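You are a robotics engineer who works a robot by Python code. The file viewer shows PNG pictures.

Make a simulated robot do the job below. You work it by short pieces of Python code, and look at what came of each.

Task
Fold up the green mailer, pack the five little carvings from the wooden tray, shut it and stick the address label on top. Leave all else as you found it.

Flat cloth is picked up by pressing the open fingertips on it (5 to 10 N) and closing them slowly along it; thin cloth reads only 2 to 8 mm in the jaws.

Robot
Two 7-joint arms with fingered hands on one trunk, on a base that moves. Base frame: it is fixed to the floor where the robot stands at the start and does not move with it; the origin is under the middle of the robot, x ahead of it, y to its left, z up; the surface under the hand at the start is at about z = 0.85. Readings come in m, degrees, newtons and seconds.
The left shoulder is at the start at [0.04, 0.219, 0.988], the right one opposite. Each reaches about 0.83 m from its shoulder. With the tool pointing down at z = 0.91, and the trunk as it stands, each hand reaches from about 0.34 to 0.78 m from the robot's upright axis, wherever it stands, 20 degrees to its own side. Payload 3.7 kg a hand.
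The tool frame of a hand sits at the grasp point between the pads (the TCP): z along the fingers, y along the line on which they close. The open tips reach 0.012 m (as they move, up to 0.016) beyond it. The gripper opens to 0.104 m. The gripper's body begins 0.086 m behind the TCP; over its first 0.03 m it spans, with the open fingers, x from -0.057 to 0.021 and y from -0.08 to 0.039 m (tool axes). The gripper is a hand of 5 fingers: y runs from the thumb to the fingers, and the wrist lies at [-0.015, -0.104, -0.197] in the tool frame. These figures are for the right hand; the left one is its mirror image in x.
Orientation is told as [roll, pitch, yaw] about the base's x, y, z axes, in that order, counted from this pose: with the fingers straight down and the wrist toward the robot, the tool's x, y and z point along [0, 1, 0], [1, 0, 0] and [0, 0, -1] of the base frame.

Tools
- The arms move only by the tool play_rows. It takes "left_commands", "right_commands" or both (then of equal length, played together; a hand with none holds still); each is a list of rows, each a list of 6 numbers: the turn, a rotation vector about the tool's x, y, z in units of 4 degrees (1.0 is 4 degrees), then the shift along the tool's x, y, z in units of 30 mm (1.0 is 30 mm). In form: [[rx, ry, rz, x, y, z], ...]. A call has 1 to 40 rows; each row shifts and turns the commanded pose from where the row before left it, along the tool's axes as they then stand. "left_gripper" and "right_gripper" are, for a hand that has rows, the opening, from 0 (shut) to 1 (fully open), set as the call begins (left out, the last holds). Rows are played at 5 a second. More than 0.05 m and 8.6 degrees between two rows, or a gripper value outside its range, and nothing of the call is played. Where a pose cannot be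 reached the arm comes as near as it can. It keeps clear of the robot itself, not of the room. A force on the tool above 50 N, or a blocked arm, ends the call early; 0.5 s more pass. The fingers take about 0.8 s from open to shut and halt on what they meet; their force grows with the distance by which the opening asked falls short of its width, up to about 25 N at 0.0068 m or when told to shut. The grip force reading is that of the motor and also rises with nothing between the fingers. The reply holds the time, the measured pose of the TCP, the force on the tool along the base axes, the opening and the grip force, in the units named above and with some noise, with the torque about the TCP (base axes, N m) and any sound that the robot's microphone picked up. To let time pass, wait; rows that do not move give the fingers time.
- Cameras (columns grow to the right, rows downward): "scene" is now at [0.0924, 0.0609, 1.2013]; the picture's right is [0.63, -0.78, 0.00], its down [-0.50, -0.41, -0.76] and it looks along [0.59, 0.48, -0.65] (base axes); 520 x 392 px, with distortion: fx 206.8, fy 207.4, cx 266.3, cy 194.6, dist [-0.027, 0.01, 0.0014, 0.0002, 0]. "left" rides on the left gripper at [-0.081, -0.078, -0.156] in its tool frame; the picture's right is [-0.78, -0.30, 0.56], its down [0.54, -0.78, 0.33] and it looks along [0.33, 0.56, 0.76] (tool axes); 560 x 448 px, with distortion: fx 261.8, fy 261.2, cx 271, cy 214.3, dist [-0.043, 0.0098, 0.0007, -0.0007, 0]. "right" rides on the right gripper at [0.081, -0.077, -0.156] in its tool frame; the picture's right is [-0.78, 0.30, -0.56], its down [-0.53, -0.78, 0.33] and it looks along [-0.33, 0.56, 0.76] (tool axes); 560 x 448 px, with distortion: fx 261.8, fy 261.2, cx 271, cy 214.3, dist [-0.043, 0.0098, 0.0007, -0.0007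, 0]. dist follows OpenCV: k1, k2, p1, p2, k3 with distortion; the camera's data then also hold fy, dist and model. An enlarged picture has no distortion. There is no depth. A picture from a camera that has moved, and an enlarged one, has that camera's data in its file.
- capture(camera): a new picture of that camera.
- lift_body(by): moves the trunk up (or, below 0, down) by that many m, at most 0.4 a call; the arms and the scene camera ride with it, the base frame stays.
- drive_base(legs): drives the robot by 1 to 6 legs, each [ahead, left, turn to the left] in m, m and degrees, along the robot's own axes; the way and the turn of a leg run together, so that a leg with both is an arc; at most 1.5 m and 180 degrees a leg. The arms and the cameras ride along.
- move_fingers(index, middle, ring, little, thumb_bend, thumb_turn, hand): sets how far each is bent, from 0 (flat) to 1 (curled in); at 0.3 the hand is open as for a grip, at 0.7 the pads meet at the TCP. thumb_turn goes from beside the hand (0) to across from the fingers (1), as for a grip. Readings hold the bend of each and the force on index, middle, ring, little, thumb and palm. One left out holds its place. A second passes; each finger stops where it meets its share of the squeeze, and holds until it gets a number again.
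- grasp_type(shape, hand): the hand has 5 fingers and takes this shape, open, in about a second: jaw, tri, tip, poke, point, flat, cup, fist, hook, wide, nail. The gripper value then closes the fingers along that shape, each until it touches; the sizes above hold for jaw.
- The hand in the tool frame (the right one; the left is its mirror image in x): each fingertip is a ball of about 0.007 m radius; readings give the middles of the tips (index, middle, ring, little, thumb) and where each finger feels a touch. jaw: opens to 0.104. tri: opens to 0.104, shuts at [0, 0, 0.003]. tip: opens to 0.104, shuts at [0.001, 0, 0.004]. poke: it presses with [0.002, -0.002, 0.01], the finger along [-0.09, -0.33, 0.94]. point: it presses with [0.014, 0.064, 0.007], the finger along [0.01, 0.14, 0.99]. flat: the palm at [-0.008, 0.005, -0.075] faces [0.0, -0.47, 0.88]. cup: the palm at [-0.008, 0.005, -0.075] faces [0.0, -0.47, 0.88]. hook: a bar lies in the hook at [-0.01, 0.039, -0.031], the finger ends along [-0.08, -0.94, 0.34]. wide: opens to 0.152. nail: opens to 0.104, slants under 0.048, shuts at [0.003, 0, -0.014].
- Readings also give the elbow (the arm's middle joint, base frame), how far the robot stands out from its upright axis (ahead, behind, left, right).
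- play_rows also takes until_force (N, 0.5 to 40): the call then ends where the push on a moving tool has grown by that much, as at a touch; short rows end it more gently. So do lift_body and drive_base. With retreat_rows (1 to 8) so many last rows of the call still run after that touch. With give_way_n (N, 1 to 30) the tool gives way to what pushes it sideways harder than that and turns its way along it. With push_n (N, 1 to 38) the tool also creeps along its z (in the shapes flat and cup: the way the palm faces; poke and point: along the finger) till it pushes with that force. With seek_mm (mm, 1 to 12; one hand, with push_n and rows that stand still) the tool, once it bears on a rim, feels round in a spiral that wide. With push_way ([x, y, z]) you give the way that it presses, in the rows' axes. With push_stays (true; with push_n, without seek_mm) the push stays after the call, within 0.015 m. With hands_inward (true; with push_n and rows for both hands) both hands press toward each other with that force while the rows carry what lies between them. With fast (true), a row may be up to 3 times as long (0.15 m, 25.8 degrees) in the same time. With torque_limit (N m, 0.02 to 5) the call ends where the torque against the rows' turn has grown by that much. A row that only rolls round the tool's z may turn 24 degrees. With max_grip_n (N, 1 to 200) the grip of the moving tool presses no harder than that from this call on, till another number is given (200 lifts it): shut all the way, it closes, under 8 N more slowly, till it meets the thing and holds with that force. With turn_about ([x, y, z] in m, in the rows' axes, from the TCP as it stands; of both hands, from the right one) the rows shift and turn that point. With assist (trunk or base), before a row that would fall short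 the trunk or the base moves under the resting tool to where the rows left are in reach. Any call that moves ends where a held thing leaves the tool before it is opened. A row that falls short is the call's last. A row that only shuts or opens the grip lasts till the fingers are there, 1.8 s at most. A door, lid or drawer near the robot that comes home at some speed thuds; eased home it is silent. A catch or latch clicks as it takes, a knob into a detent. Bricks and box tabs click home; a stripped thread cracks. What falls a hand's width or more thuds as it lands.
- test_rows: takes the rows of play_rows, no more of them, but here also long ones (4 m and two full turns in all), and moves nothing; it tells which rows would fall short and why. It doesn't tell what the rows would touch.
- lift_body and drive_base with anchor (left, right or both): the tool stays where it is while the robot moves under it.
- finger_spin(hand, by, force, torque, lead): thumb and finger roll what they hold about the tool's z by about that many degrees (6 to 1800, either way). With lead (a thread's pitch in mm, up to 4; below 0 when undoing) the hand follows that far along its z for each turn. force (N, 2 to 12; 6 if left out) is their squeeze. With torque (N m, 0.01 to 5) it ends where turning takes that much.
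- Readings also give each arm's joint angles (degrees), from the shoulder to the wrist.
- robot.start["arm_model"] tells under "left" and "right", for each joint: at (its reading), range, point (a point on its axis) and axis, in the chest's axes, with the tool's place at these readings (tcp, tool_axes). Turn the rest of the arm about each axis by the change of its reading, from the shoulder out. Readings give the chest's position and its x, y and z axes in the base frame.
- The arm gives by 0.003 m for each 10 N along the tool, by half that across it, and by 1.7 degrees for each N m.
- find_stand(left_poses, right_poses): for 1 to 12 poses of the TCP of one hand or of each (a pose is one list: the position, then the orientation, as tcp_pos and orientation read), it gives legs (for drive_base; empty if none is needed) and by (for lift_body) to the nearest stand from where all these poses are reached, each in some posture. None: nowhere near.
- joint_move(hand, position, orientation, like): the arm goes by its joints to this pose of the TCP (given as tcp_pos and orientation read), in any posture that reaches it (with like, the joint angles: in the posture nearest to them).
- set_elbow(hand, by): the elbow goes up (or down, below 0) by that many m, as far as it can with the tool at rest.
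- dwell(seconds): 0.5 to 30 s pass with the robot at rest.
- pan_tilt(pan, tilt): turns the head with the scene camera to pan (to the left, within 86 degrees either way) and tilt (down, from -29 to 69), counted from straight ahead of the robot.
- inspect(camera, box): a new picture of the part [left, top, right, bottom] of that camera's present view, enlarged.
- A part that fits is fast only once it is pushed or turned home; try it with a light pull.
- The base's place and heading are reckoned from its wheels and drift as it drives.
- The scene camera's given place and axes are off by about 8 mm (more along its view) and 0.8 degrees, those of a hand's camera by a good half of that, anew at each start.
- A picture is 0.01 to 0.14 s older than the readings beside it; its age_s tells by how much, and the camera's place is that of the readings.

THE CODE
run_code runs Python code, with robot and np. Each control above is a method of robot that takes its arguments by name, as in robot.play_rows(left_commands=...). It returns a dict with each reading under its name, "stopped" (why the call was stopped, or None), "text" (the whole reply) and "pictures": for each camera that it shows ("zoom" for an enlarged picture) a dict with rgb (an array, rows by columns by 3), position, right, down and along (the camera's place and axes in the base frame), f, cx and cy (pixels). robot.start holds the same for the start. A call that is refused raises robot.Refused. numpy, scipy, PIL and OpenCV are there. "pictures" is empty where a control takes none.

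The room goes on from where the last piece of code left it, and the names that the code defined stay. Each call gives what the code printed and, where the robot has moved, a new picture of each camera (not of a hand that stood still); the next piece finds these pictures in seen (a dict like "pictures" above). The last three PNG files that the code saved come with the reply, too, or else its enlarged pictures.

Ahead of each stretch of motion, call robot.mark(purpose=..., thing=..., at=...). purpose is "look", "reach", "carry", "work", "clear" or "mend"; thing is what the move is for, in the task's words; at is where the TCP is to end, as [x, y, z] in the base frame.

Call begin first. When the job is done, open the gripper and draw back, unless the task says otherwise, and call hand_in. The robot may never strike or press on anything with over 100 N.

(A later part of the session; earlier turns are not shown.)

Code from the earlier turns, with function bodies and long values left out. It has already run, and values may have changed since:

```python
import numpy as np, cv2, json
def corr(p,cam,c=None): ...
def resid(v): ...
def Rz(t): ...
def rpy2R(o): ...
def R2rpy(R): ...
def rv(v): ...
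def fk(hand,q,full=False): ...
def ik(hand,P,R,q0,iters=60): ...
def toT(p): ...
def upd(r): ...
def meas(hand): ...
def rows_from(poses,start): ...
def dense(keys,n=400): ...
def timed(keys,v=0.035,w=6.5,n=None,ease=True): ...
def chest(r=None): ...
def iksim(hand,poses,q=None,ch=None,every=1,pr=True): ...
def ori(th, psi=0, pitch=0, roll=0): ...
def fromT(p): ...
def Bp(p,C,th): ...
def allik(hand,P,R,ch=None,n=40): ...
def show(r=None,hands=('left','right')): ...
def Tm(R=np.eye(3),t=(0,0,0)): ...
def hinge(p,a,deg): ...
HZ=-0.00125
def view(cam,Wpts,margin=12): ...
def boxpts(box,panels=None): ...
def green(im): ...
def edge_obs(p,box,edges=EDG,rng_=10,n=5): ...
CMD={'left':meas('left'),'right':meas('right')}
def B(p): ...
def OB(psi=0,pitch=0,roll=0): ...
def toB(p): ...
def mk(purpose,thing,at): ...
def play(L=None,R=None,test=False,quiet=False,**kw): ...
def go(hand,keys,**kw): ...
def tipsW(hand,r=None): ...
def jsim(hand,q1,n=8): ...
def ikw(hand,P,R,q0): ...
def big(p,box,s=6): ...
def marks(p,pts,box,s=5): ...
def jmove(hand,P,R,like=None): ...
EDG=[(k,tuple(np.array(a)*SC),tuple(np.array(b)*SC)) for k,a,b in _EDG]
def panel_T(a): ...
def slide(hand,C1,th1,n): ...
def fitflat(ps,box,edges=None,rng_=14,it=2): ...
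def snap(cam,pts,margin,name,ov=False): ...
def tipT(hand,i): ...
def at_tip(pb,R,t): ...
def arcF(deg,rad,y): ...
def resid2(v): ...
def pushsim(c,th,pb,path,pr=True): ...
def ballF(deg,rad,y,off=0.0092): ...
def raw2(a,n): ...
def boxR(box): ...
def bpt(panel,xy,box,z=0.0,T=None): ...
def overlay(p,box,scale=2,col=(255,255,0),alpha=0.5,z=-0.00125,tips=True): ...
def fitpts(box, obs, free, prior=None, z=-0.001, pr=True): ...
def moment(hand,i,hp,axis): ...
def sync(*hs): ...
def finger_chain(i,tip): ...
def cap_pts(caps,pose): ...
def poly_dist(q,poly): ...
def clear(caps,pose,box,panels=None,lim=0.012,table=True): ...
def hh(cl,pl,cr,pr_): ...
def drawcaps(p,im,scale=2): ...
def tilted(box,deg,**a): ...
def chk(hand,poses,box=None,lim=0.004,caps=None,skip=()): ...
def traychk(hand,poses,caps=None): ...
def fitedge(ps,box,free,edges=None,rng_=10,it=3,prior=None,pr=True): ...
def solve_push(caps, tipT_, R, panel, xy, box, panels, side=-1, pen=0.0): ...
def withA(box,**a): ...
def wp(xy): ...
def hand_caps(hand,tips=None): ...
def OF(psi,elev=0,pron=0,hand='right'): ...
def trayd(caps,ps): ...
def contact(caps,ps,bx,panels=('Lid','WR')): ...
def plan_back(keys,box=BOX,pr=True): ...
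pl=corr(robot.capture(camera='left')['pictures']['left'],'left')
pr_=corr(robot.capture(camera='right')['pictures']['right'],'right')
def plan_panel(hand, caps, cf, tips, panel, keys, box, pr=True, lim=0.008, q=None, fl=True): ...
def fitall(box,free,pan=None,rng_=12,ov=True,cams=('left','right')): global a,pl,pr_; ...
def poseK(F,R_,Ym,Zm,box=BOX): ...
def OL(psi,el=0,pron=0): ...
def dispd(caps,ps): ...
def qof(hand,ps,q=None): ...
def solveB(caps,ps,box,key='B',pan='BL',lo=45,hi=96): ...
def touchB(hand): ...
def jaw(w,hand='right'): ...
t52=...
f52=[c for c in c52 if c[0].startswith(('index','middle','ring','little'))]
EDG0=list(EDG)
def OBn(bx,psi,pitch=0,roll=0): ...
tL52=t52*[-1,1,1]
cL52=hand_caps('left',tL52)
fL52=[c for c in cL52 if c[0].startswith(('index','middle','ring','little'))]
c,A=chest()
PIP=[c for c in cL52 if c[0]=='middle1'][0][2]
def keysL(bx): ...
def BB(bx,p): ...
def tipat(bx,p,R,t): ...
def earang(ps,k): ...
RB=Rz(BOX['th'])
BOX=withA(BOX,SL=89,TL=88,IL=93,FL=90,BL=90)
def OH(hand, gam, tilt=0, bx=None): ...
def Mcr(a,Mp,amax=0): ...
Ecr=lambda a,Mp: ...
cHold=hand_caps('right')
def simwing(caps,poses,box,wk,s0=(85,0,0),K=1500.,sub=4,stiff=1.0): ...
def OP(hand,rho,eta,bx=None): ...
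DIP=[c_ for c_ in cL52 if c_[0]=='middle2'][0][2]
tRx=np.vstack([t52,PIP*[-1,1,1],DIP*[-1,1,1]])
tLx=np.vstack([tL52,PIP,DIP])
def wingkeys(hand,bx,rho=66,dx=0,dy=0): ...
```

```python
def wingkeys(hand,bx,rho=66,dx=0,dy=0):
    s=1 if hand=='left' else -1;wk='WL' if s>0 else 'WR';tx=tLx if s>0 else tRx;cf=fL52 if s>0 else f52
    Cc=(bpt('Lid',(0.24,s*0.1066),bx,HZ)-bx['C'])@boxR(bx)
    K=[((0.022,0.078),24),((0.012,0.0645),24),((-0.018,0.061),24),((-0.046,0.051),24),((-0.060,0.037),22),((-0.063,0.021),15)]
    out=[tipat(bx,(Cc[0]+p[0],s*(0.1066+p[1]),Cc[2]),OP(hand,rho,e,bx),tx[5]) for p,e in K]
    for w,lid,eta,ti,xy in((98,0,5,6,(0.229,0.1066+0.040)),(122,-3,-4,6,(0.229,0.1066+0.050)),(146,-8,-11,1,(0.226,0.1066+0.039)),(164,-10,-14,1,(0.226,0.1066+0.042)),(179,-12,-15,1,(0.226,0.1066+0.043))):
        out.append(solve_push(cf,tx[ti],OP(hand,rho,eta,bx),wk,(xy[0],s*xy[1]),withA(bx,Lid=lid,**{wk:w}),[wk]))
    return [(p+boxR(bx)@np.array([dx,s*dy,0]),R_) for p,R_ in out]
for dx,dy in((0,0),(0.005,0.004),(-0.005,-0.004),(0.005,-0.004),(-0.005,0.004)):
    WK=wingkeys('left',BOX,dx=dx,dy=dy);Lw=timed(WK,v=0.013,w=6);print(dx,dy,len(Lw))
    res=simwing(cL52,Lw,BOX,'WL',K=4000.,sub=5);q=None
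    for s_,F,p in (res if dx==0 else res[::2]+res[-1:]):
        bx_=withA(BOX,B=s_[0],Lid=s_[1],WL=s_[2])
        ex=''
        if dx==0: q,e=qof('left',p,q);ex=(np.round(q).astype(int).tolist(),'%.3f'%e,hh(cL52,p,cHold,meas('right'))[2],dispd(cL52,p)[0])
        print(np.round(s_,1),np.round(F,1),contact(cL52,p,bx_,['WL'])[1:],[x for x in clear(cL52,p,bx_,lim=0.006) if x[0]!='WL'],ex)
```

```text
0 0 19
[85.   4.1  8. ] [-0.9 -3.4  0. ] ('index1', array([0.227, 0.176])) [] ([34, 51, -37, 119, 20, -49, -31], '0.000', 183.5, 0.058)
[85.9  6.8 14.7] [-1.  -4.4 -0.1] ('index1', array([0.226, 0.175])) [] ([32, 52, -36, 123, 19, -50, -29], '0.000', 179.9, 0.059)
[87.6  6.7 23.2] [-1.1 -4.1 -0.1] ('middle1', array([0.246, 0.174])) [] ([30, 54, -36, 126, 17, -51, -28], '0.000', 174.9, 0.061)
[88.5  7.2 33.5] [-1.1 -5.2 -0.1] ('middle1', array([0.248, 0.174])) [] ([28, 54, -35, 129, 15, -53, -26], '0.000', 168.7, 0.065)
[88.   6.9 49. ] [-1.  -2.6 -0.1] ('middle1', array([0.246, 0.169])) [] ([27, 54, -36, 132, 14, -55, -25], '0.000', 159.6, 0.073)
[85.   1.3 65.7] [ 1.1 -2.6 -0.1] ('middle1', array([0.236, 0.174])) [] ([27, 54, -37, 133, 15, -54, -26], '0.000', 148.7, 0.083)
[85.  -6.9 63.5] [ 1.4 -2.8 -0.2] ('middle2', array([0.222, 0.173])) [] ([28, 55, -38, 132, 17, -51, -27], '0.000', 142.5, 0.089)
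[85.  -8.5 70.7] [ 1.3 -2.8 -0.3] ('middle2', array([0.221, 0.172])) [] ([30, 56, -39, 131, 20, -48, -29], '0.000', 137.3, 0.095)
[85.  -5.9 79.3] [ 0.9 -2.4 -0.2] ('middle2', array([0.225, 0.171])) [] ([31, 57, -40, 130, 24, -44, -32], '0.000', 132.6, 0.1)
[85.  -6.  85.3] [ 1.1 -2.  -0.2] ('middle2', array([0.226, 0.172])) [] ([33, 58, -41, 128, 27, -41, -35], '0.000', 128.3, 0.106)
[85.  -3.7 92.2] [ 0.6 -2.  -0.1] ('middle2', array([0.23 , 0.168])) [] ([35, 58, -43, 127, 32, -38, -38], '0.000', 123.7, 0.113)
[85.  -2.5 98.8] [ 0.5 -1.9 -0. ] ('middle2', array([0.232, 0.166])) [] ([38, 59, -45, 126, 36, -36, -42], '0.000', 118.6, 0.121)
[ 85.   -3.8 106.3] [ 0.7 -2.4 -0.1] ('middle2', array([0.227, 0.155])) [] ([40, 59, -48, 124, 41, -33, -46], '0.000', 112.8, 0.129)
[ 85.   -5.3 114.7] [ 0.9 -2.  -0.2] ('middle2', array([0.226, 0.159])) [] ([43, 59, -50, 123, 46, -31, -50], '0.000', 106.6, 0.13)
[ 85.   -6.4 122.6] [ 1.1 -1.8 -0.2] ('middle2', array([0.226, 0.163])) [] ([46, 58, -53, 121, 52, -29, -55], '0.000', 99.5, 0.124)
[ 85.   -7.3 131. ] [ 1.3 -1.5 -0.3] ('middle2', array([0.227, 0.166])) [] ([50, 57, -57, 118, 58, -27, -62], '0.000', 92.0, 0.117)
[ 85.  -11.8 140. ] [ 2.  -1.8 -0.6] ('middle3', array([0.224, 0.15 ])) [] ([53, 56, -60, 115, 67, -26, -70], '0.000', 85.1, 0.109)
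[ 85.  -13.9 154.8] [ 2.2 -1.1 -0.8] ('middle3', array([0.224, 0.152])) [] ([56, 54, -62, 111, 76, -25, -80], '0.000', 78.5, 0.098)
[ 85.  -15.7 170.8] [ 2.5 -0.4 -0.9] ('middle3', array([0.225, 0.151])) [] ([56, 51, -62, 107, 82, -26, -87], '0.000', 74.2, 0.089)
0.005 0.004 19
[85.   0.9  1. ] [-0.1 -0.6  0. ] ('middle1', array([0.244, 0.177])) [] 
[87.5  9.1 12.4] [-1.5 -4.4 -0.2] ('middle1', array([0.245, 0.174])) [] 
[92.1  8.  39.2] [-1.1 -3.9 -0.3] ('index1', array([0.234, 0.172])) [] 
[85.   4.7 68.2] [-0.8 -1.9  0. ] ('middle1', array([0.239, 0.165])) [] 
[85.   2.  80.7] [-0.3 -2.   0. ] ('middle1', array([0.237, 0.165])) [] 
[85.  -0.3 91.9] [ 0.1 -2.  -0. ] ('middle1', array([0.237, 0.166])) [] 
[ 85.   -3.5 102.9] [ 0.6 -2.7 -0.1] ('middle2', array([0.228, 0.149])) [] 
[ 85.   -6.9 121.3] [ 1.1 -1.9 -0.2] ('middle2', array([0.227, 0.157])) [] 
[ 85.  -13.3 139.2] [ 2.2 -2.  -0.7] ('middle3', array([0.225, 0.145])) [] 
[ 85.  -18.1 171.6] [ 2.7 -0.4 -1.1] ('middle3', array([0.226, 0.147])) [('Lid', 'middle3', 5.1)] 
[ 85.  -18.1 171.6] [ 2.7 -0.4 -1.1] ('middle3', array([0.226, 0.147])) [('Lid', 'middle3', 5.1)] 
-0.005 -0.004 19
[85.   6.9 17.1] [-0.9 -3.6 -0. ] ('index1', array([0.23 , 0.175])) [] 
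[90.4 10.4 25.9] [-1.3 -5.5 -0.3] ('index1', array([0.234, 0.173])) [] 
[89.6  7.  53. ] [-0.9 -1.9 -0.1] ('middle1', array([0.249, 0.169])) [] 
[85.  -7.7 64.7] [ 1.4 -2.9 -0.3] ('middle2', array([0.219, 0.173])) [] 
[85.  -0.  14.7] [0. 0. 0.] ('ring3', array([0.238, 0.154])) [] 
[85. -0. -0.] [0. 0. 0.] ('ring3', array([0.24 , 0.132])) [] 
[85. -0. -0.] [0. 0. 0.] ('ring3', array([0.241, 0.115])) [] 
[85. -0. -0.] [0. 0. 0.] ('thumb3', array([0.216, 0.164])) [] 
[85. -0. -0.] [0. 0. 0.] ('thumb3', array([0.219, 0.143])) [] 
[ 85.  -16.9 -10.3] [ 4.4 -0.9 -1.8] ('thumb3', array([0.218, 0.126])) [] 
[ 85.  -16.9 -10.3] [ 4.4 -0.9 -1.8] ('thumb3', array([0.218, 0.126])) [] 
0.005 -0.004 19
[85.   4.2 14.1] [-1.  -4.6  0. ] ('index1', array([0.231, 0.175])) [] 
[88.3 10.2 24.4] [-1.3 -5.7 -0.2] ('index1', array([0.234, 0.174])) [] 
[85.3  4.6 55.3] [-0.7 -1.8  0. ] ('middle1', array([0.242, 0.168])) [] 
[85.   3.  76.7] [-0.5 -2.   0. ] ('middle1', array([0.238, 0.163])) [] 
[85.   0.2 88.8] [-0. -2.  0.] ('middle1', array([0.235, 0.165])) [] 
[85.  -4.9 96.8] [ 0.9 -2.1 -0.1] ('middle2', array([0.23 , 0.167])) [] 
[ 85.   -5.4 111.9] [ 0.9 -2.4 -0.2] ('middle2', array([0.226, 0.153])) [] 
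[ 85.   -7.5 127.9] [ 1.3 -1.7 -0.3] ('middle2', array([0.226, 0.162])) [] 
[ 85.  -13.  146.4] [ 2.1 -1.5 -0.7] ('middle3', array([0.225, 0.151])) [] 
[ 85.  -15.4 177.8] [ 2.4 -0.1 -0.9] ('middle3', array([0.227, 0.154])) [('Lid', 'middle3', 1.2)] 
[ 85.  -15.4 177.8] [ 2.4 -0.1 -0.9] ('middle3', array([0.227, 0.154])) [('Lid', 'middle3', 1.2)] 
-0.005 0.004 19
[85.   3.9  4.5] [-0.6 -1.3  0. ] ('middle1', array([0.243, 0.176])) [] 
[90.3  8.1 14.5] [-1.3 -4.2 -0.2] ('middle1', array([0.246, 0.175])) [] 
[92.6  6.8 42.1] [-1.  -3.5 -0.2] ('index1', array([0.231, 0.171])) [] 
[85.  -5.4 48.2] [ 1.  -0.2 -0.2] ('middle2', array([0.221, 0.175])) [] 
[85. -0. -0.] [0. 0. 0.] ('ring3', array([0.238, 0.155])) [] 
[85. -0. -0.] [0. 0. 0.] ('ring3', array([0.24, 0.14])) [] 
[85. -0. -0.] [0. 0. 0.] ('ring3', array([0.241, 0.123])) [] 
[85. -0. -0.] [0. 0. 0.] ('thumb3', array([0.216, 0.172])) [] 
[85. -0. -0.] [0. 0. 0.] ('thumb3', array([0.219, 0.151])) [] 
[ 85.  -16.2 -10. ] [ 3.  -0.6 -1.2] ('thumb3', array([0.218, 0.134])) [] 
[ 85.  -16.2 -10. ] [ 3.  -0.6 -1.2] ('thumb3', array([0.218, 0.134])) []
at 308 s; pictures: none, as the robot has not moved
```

```python
def wingkeys(hand,bx,rho=66,dx=0,dy=0):
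    s=1 if hand=='left' else -1;wk='WL' if s>0 else 'WR';tx=tLx if s>0 else tRx;cf=fL52 if s>0 else f52
    Cc=(bpt('Lid',(0.24,s*0.1066),bx,HZ)-bx['C'])@boxR(bx)
    K=[((0.024,0.080),24),((0.014,0.0655),24),((-0.016,0.061),24),((-0.042,0.051),24),((-0.053,0.037),20),((-0.055,0.021),11)]
    out=[tipat(bx,(Cc[0]+p[0],s*(0.1066+p[1]),Cc[2]),OP(hand,rho,e,bx),tx[5]) for p,e in K]
    for w,lid,eta,ti,xy in((100,-1,2,6,(0.229,0.1066+0.034)),(124,-5,-5,6,(0.229,0.1066+0.046)),(146,-10,-11,1,(0.226,0.1066+0.037)),(164,-13,-14,1,(0.226,0.1066+0.041)),(179,-15,-15,1,(0.226,0.1066+0.043))):
        out.append(solve_push(cf,tx[ti],OP(hand,rho,eta,bx),wk,(xy[0],s*xy[1]),withA(bx,Lid=lid,**{wk:w}),[wk]))
    return [(p+boxR(bx)@np.array([dx,s*dy,0]),R_) for p,R_ in out]
for dx,dy in((0,0),(0.006,0.004),(-0.006,-0.004),(0.006,-0.004),(-0.006,0.004)):
    WK=wingkeys('left',BOX,dx=dx,dy=dy);Lw=timed(WK,v=0.013,w=6)
    res=simwing(cL52,Lw,BOX,'WL',K=4000.,sub=5)
    print(dx,dy,len(Lw),' '.join('%d/%d'%(round(s_[0]-85+s_[1]),round(s_[2])) for s_,F,p in res))
WK=wingkeys('left',BOX);sync('left');P0=CMD['left']
Lt=go('left',[(P0[0]+[0,0,0.016],P0[1]),(B([-0.005,0.175,0.125]),OP('left',14,4)),(B([0.03,0.255,0.14]),OP('left',42,14)),(WK[0][0]+RB@np.array([-0.02,0.02,0]),OP('left',62,22)),WK[0]],v=0.03,w=6.5)
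print(len(Lt));chk('left',Lt[1:],BOX,lim=0.01,caps=cL52);print([dispd(cL52,p)[0] for p in Lt]);print(np.round(toB(WK[0][0]),3))
t=play(L=Lt+timed(WK,v=0.013,w=6),test=True)
```

```text
0 0 19 4/5 7/12 9/22 11/31 9/49 6/59 6/66 4/72 3/77 1/84 0/90 -2/97 -4/103 -6/114 -7/123 -9/132 -13/142 -15/158 -16/175
0.006 0.004 19 0/0 4/5 10/12 12/23 17/36 13/48 8/57 8/61 11/61 15/60 22/60 30/55 38/43 47/18 48/6 47/5 45/4 42/4 37/5
-0.006 -0.004 19 5/14 9/20 13/27 10/38 7/56 5/66 -3/67 -6/72 -7/77 -6/84 -5/91 -4/98 -4/106 -6/116 -7/124 -10/129 -11/142 -13/156 -14/172
0.006 -0.004 19 5/9 9/17 14/22 13/33 6/52 6/61 8/65 12/65 17/63 22/63 30/58 39/44 47/19 49/8 49/6 48/5 46/3 42/3 37/5
-0.006 0.004 19 2/2 7/10 12/15 15/25 15/41 8/56 -3/55 -8/59 -9/67 -7/75 -5/83 -4/90 -3/98 -4/108 -6/117 -7/127 -12/135 -14/150 -16/167
14
left near: clear
[0.152, 0.145, 0.122, 0.101, 0.083, 0.068, 0.056, 0.047, 0.042, 0.038, 0.035, 0.035, 0.039, 0.045]
[0.118 0.248 0.137]
TEST 33 rows: every row is in reach
left fingertips at the last pose, as now bent (base frame): [[0.442, 0.254, 0.981], [0.447, 0.264, 0.998], [0.453, 0.263, 1.015], [0.448, 0.26, 1.033], [0.442, 0.263, 0.988]]
at 308 s; pictures: scene
```

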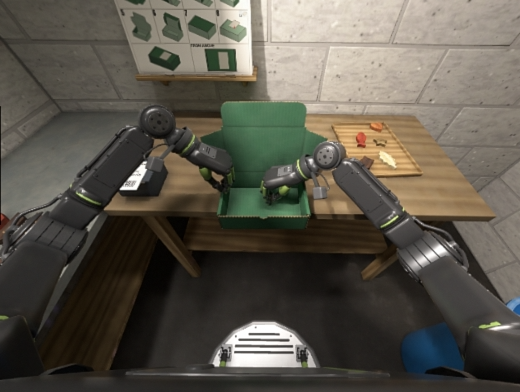

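```python
WK=wingkeys('left',BOX,dx=-0.002)
Lt=go('left',[(P0[0]+[0,0,0.016],P0[1]),(B([-0.005,0.175,0.125]),OP('left',14,4)),(B([0.03,0.255,0.14]),OP('left',42,14)),(WK[0][0]+RB@np.array([-0.02,0.02,0]),OP('left',62,22)),WK[0]],v=0.03,w=6.5)
mk('reach','green mailer: left wing of the lid',WK[0][0])
r=play(L=Lt[:2],quiet=True);print(r['stopped'],r['left_force'],[l for l in r['text'].split('\n') if 'heard' in l])
sync('left')
r=play(L=Lt[2:],left_gripper=0.342);show(hands=['right']);print(r['left_fingertips'])
EDG[:]=[e for e in EDG0 if e[0] in('Flap','WL','WR','F')]
b3=fitall(BOX,['x','y','th','B','F'],cams=('left','right'),rng_=6)
EDG[:]=EDG0
```

```text
None [0.1, -0.5, 0.0] []
  left off target 0.0033 m 0.2 deg
t 311.5 stopped: None
  left tcp [0.42, 0.4154, 0.9899] ori [66.0, 0.2, -52.3] F [0.5, 1.3, -0.3] w 0.0506 fing [0.0, 0.0, 0.0, 0.0, 0.0, 0.1] q [30.8, 47.2, -29.0, 115.4, 25.7, -48.7, -41.9]
  >> left joints allow a turn about the tool's z of: [220.0, -70.0]
t 311.5 stopped: None
  right tcp [0.3828, 0.1226, 0.8627] ori [0.1, -8.4, 96.7] F [0.5, 0.4, 13.1] w 0.0003 fing [0.0, 0.0, 0.1, 0.0, 0.0, 0.0] q [46.0, 23.2, -44.6, 88.1, 77.3, -72.9, -42.0]
  >> left joints allow a turn about the tool's z of: [220.0, -70.0]
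[[-0.0063, 0.0328, 0.0048], [0.0111, 0.0329, 0.0038], [0.028, 0.0329, -0.0001], [0.0416, 0.0353, -0.0123], [0.0005, -0.0347, 0.0032]]
C T [0.391  0.06   0.8512] th 13.2 pit 0.0 rol 0.0 {'F': 86.9, 'B': 87.0, 'FL': 90.0, 'FR': 90.0, 'BL': 90.0, 'BR': 90.0, 'WR': 5.0, 'SL': 89.0, 'SR': 90.0, 'TL': 88.0, 'TR': 88.0, 'IL': 93.0, 'IR': 92.0} [16, 6, 6] res 0.80
at 311 s; pictures: scene, left, a.png, b.png, c.png
```

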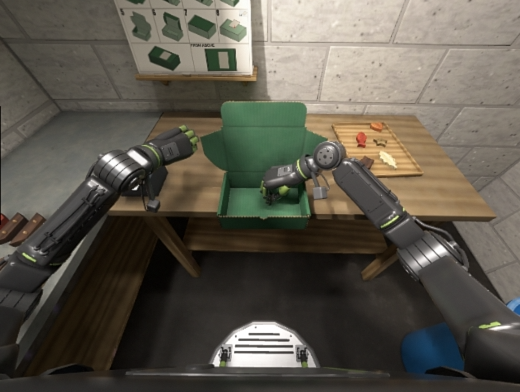

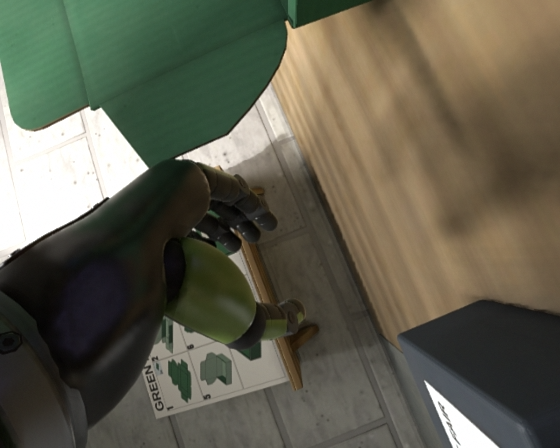

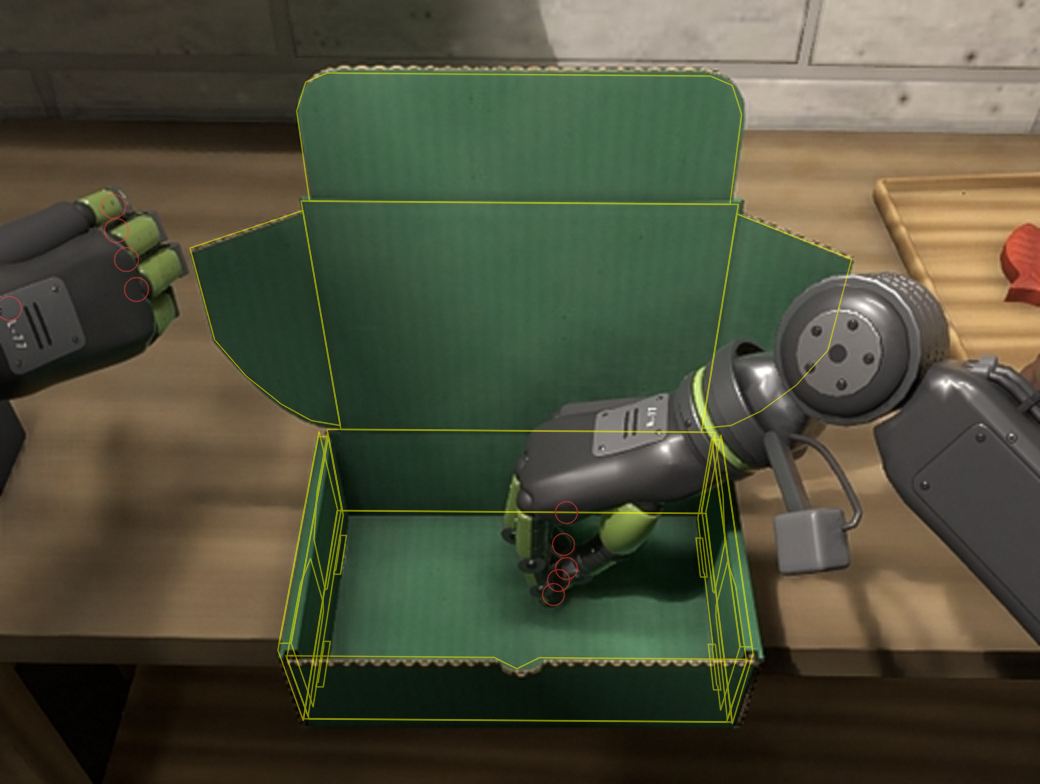

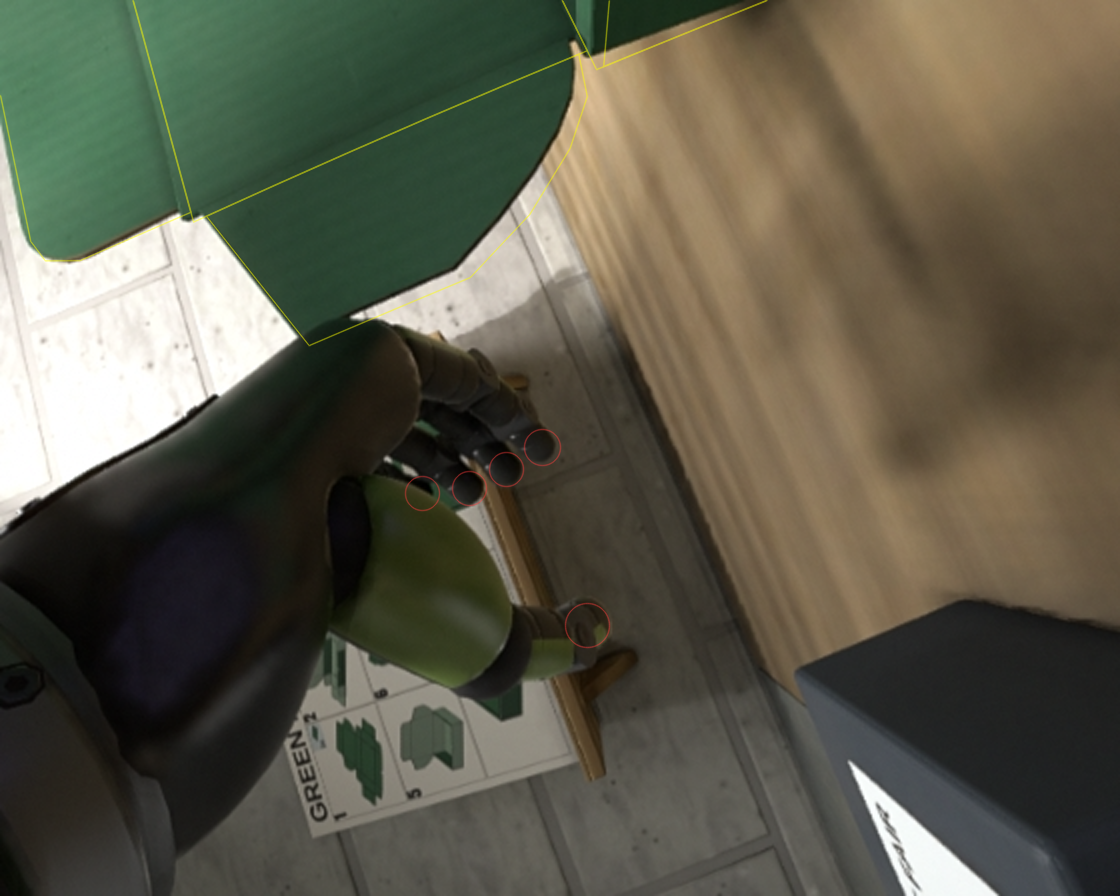

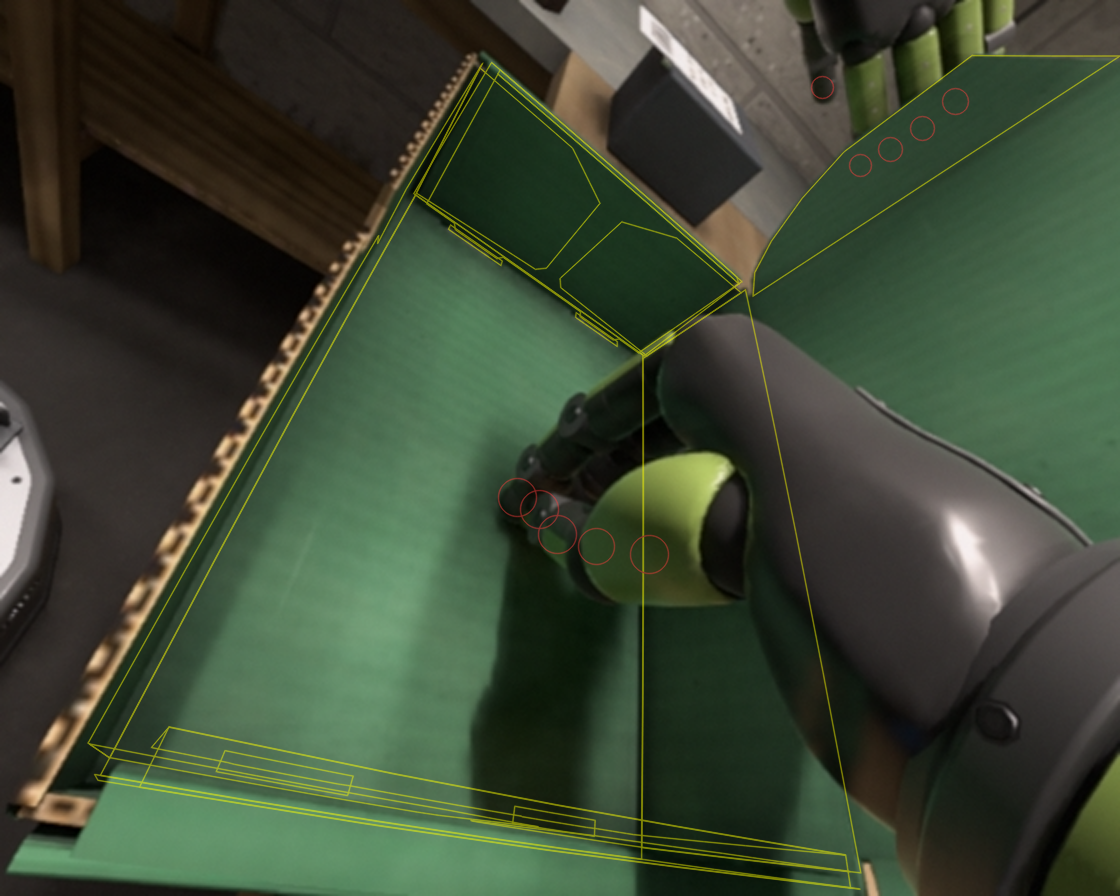

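```python
LB4=corr(robot.capture(camera='left')['pictures']['left'],'left')
sync('left')
Lw=go('left',WK[1:6],v=0.012,w=5)
mk('work','green mailer: fold the left wing in',WK[-1][0])
r=play(L=Lw);show(hands=['right']);print(touchB('left'))
EDG[:]=[e for e in EDG0 if e[0] in('Flap','WR')]
b3=fitall(withA(BOX,WL=80),['B','Lid'],cams=('left',),rng_=10)
EDG[:]=EDG0
```

```text
left off target 0.0020 m 0.5 deg
t 314.2 stopped: None
  left tcp [0.3696, 0.3391, 0.9879] ori [66.3, -0.4, -65.3] F [-1.3, 1.7, 0.4] w 0.0512 fing [0.0, 1.9, 0.0, 0.0, 0.0, 0.0] q [25.7, 52.7, -31.1, 127.9, 30.4, -44.5, -42.8]
  >> left joints allow a turn about the tool's z of: [210.0, -70.0]
t 314.2 stopped: None
  right tcp [0.3828, 0.1226, 0.8626] ori [0.1, -8.4, 96.7] F [0.6, -0.4, 12.6] w 0.0003 fing [0.1, 0.0, 0.0, 0.1, 0.0, 0.0] q [46.0, 23.2, -44.6, 88.0, 77.3, -73.0, -42.1]
  >> left joints allow a turn about the tool's z of: [210.0, -70.0]
[None, [0.0318, 0.1217, 0.1622], None, None, None]
C T [0.3887 0.0576 0.8512] th 13.8 pit 0.0 rol 0.0 {'F': 86.9, 'B': 91.5, 'Lid': -3.1, 'FL': 90.0, 'FR': 90.0, 'BL': 90.0, 'BR': 90.0, 'WL': 80.0, 'WR': 5.0, 'SL': 89.0, 'SR': 90.0, 'TL': 88.0, 'TR': 88.0, 'IL': 93.0, 'IR': 92.0} [9, 10] res 0.45
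at 314 s; pictures: scene, left, a.png, b.png, c.png
```

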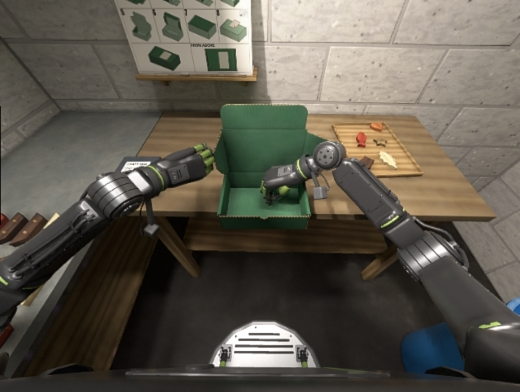

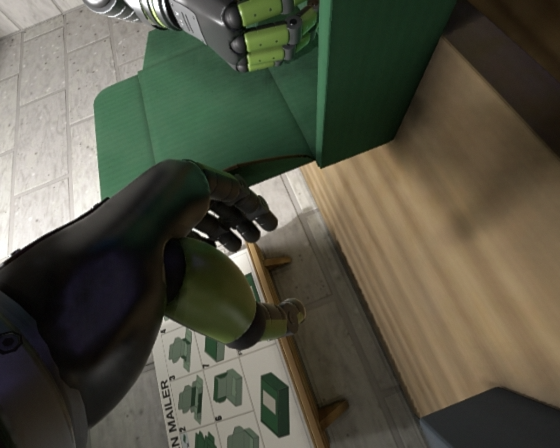

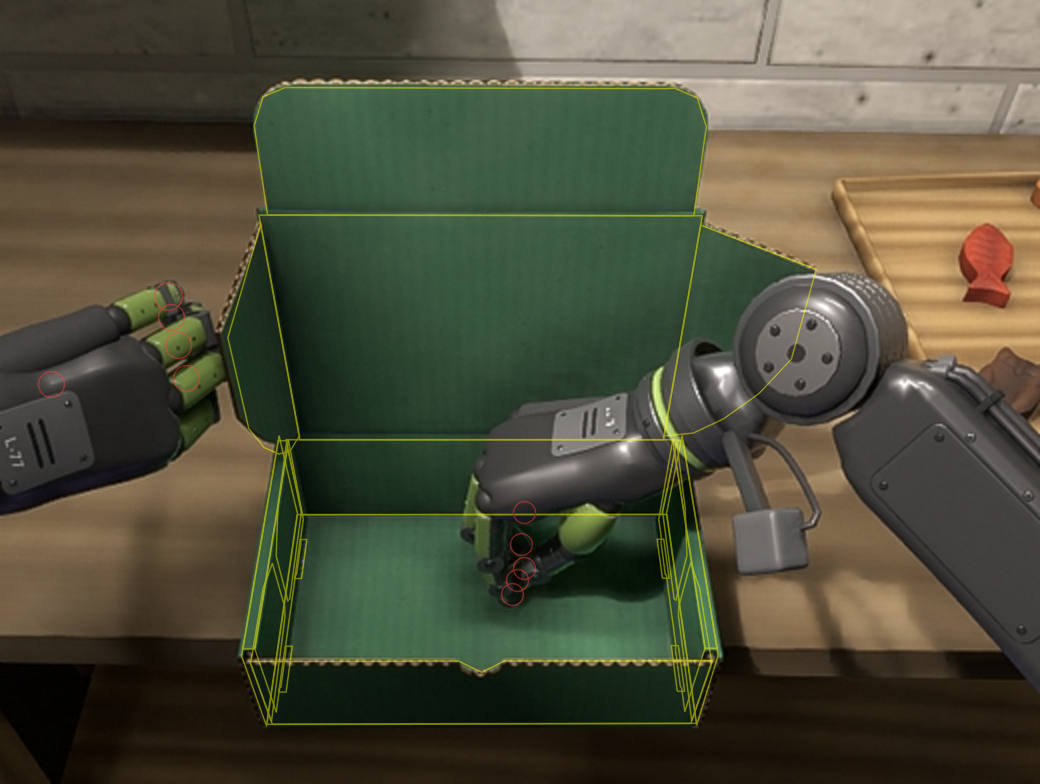

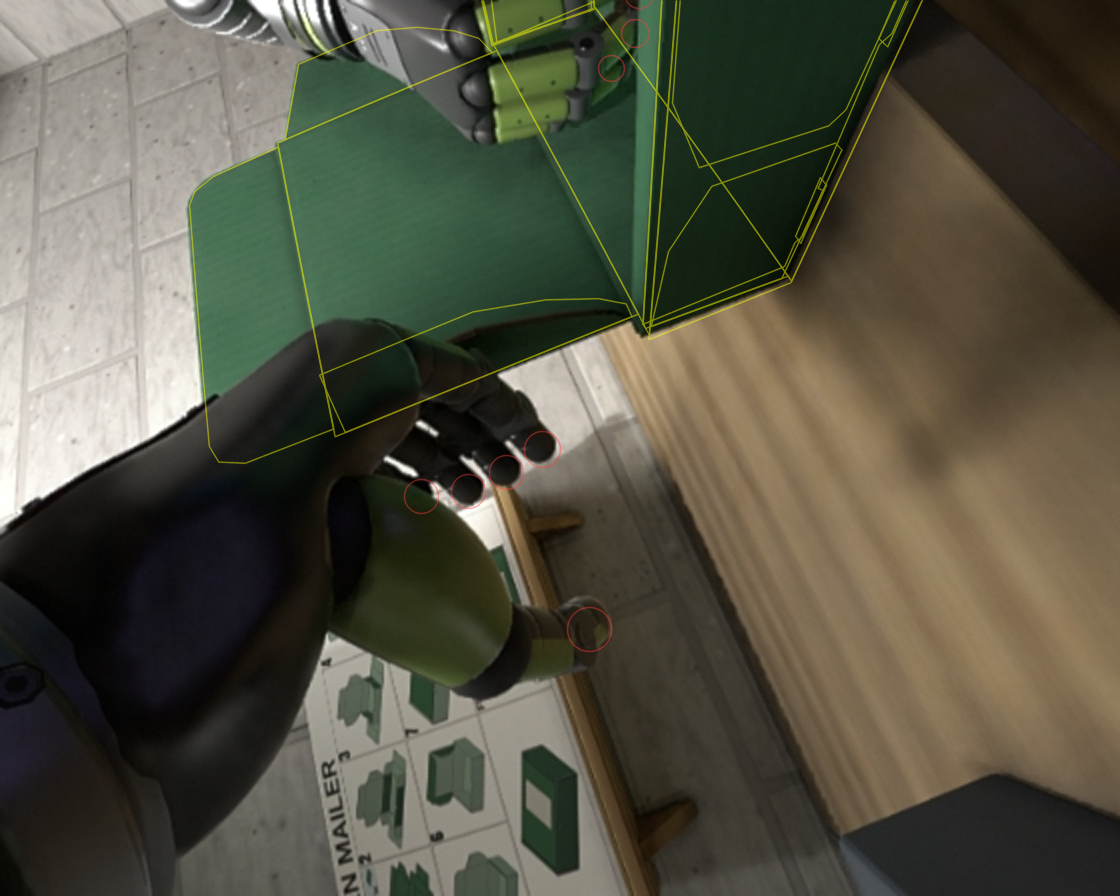

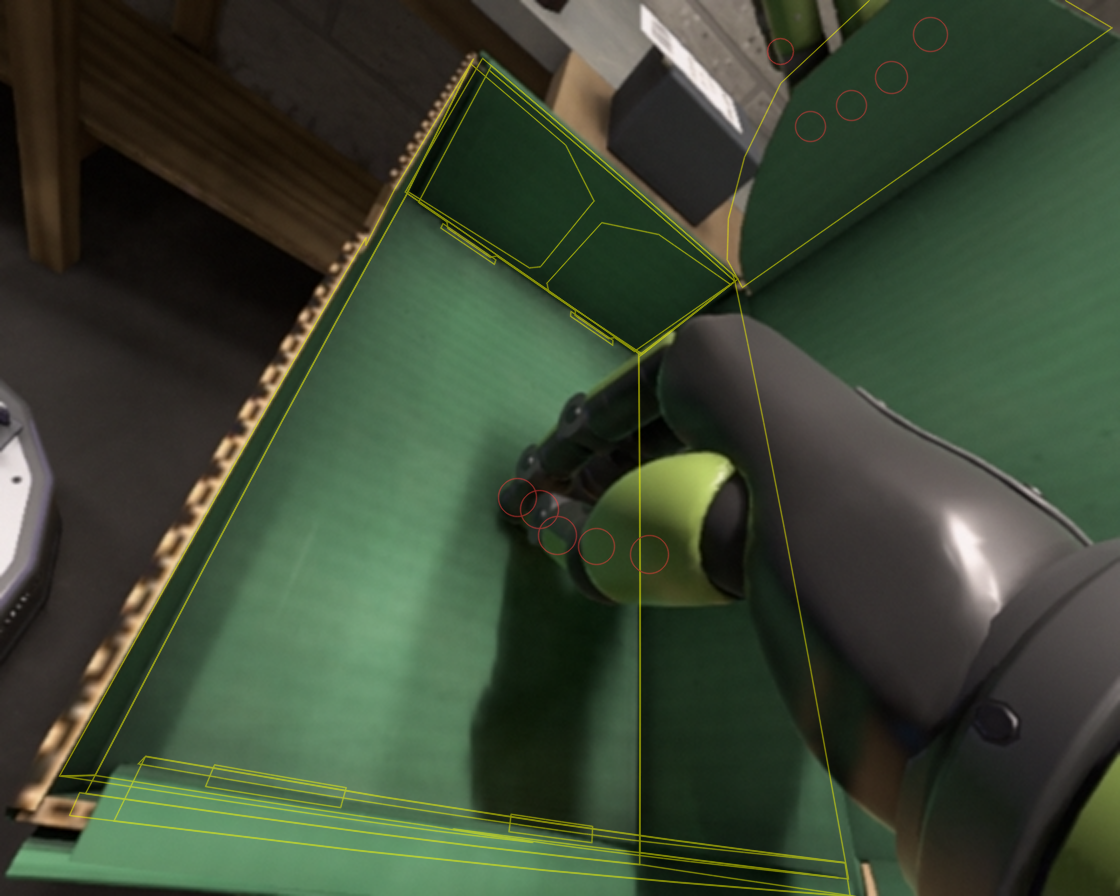

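```python
Lw2=go('left',WK[6:],v=0.014,w=5);print(len(Lw2))
r=play(L=Lw2);show(hands=['right']);print(touchB('left'))
EDG[:]=[e for e in EDG0 if e[0] in('Flap','WR')]
b3=fitall(withA(BOX,WL=172,Lid=-12),['Lid'],cams=('left',),rng_=25)
EDG[:]=EDG0
```

```text
10
  left off target 0.0020 m 0.7 deg
t 316.7 stopped: None
  left tcp [0.4384, 0.2627, 0.9915] ori [66.5, -0.2, -91.6] F [-3.5, -0.2, 0.9] w 0.052 fing [0.0, 3.4, 0.0, 0.0, 0.1, 0.0] q [49.1, 47.8, -50.8, 106.3, 79.9, -32.4, -89.4]
  >> left joints allow a turn about the tool's z of: [220.0, -90.0]
t 316.7 stopped: None
  right tcp [0.3832, 0.1227, 0.8626] ori [0.1, -8.4, 96.7] F [0.6, -0.2, 13.2] w 0.0003 fing [0.0, 0.1, 0.0, 0.0, 0.0, 0.0] q [46.1, 23.2, -44.6, 88.0, 77.2, -72.9, -42.1]
  >> left joints allow a turn about the tool's z of: [220.0, -90.0]
[None, [0.1059, 0.0626, 0.1484], None, None, None]
C T [0.3887 0.0576 0.8512] th 13.8 pit 0.0 rol 0.0 {'F': 86.9, 'B': 85.1, 'Lid': -14.6, 'FL': 90.0, 'FR': 90.0, 'BL': 90.0, 'BR': 90.0, 'WL': 172.0, 'WR': 5.0, 'SL': 89.0, 'SR': 90.0, 'TL': 88.0, 'TR': 88.0, 'IL': 93.0, 'IR': 92.0} [13, 8] res 0.74
at 317 s; pictures: scene, left, a.png, b.png, c.png
```

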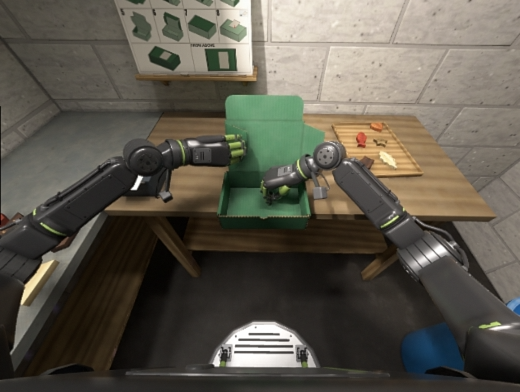

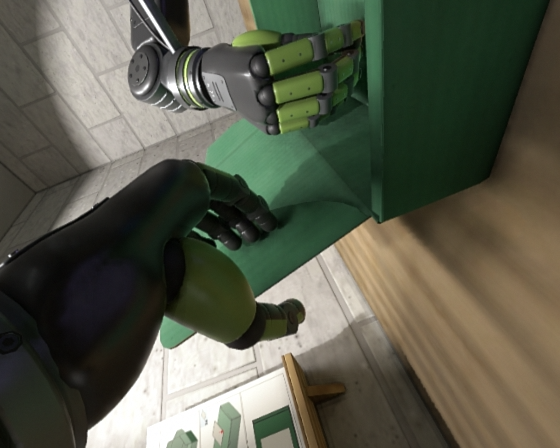

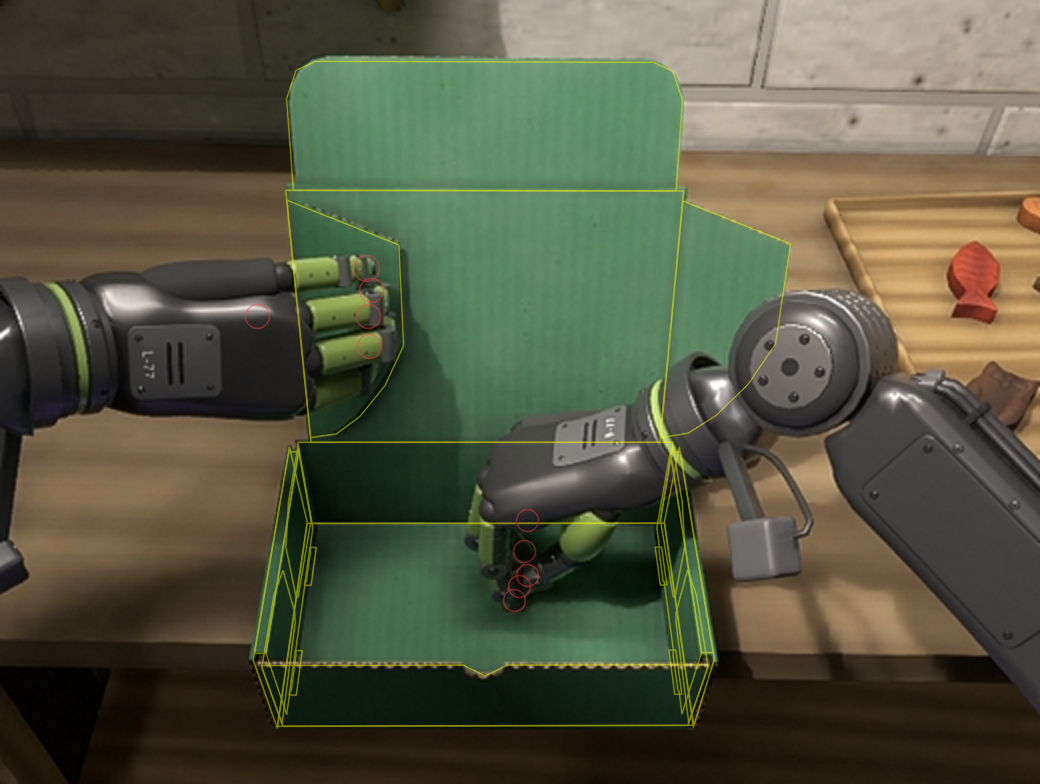

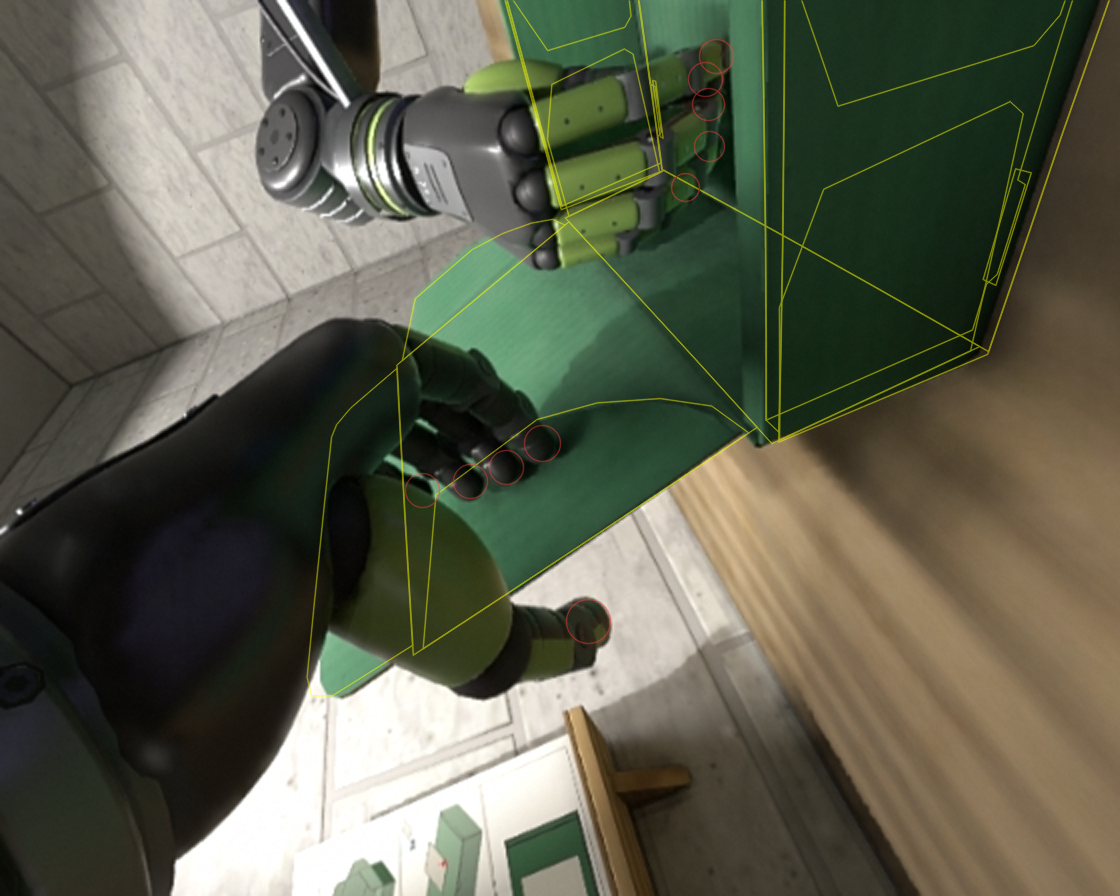

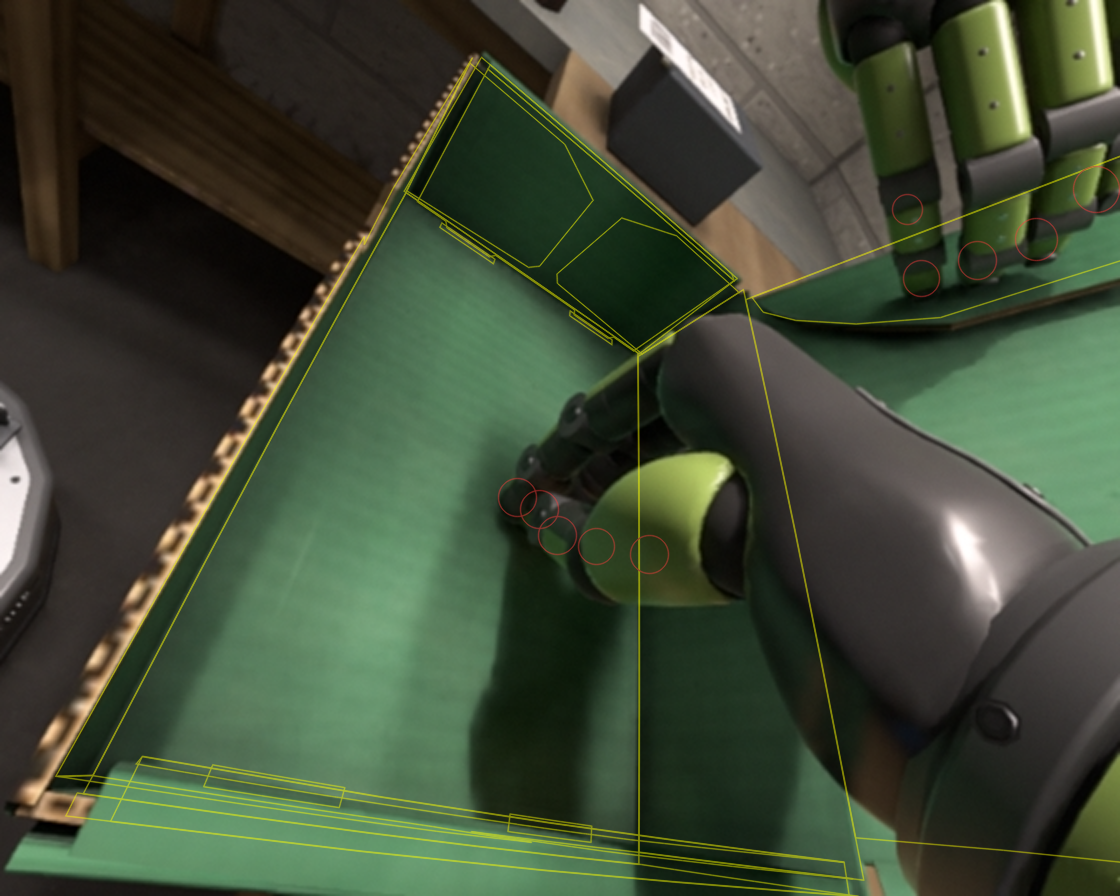

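```python
EDG[:]=[e for e in EDG0 if e[0] in('WL',)]
bq=fitedge([pr_,pl],withA(b3,WL=176),['WL'],rng_=8,it=3)
EDG[:]=EDG0
sync('left')
def wpose(hand,bx,w,lid,eta,ti,d,x=0.229,rho=66):
    s=1 if hand=='left' else -1;wk='WL' if s>0 else 'WR';tx=tLx if s>0 else tRx;cf=fL52 if s>0 else f52
    return solve_push(cf,tx[ti],OP(hand,rho,eta,bx),wk,(x,s*(0.1066+d)),withA(bx,Lid=lid,**{wk:w}),[wk])
def relpath(hand,bx):
    k1=[wpose(hand,bx,146,-8,-12,1,0.036,0.226),wpose(hand,bx,122,-5,-8,6,0.043),wpose(hand,bx,104,-3,-5,6,0.034)]
    k2=[wpose(hand,bx,92,-3,-3,6,0.028),wpose(hand,bx,76,-3,-3,5,0.046,0.24)]
    a_=go(hand,k1,v=0.018,w=6,ease=False);return a_+timed([a_[-1]]+k2,n=5,ease=False)
Lr=relpath('left',BOX);print(len(Lr),[np.round(toB(p[0]+p[1]@DIP),3).tolist() for p in Lr])
mk('clear','green mailer: let the left wing come back',Lr[-1][0])
r=play(L=Lr);show(hands=['right']);print(touchB('left'))
EDG[:]=[e for e in EDG0 if e[0] in('Flap','WR','WL')]
b3=fitall(withA(BOX,WL=86,Lid=-5),['Lid','WL'],cams=('left',),rng_=20)
EDG[:]=EDG0
```

```text
C T [0.3887 0.0576 0.8512] th 13.8 pit 0.0 rol 0.0 {'F': 86.9, 'B': 85.1, 'Lid': -14.6, 'FL': 90.0, 'FR': 90.0, 'BL': 90.0, 'BR': 90.0, 'WL': 178.7, 'WR': 5.0, 'SL': 89.0, 'SR': 90.0, 'TL': 88.0, 'TR': 88.0, 'IL': 93.0, 'IR': 92.0} [1, 2] res 0.67
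10 [[0.067, 0.057, 0.157], [0.057, 0.066, 0.159], [0.054, 0.079, 0.159], [0.055, 0.093, 0.157], [0.058, 0.108, 0.156], [0.061, 0.112, 0.155], [0.064, 0.118, 0.155], [0.068, 0.123, 0.155], [0.071, 0.127, 0.156], [0.076, 0.131, 0.158]]
  left off target 0.0009 m 0.4 deg
t 319.1 stopped: None
  left tcp [0.404, 0.3406, 0.9939] ori [65.8, 0.2, -78.9] F [-0.3, 0.6, 0.8] w 0.0517 fing [0.0, 0.1, 0.1, 0.0, 0.0, 0.1] q [41.5, 59.6, -44.8, 115.2, 64.5, -29.2, -69.4]
  >> left joints allow a turn about the tool's z of: [220.0, -90.0]
t 319.1 stopped: None
  right tcp [0.3832, 0.1227, 0.8626] ori [0.1, -8.4, 96.7] F [0.5, 0.1, 13.7] w 0.0003 fing [0.0, 0.0, 0.0, 0.1, 0.0, 0.0] q [46.0, 23.2, -44.6, 88.0, 77.2, -72.9, -42.1]
  >> left joints allow a turn about the tool's z of: [220.0, -90.0]
[]
C T [0.3887 0.0576 0.8512] th 13.8 pit 0.0 rol 0.0 {'F': 86.9, 'B': 85.1, 'Lid': -3.1, 'FL': 90.0, 'FR': 90.0, 'BL': 90.0, 'BR': 90.0, 'WL': 93.4, 'WR': 5.0, 'SL': 89.0, 'SR': 90.0, 'TL': 88.0, 'TR': 88.0, 'IL': 93.0, 'IR': 92.0} [11, 11] res 1.01
at 319 s; pictures: scene, left, a.png, b.png, c.png
```

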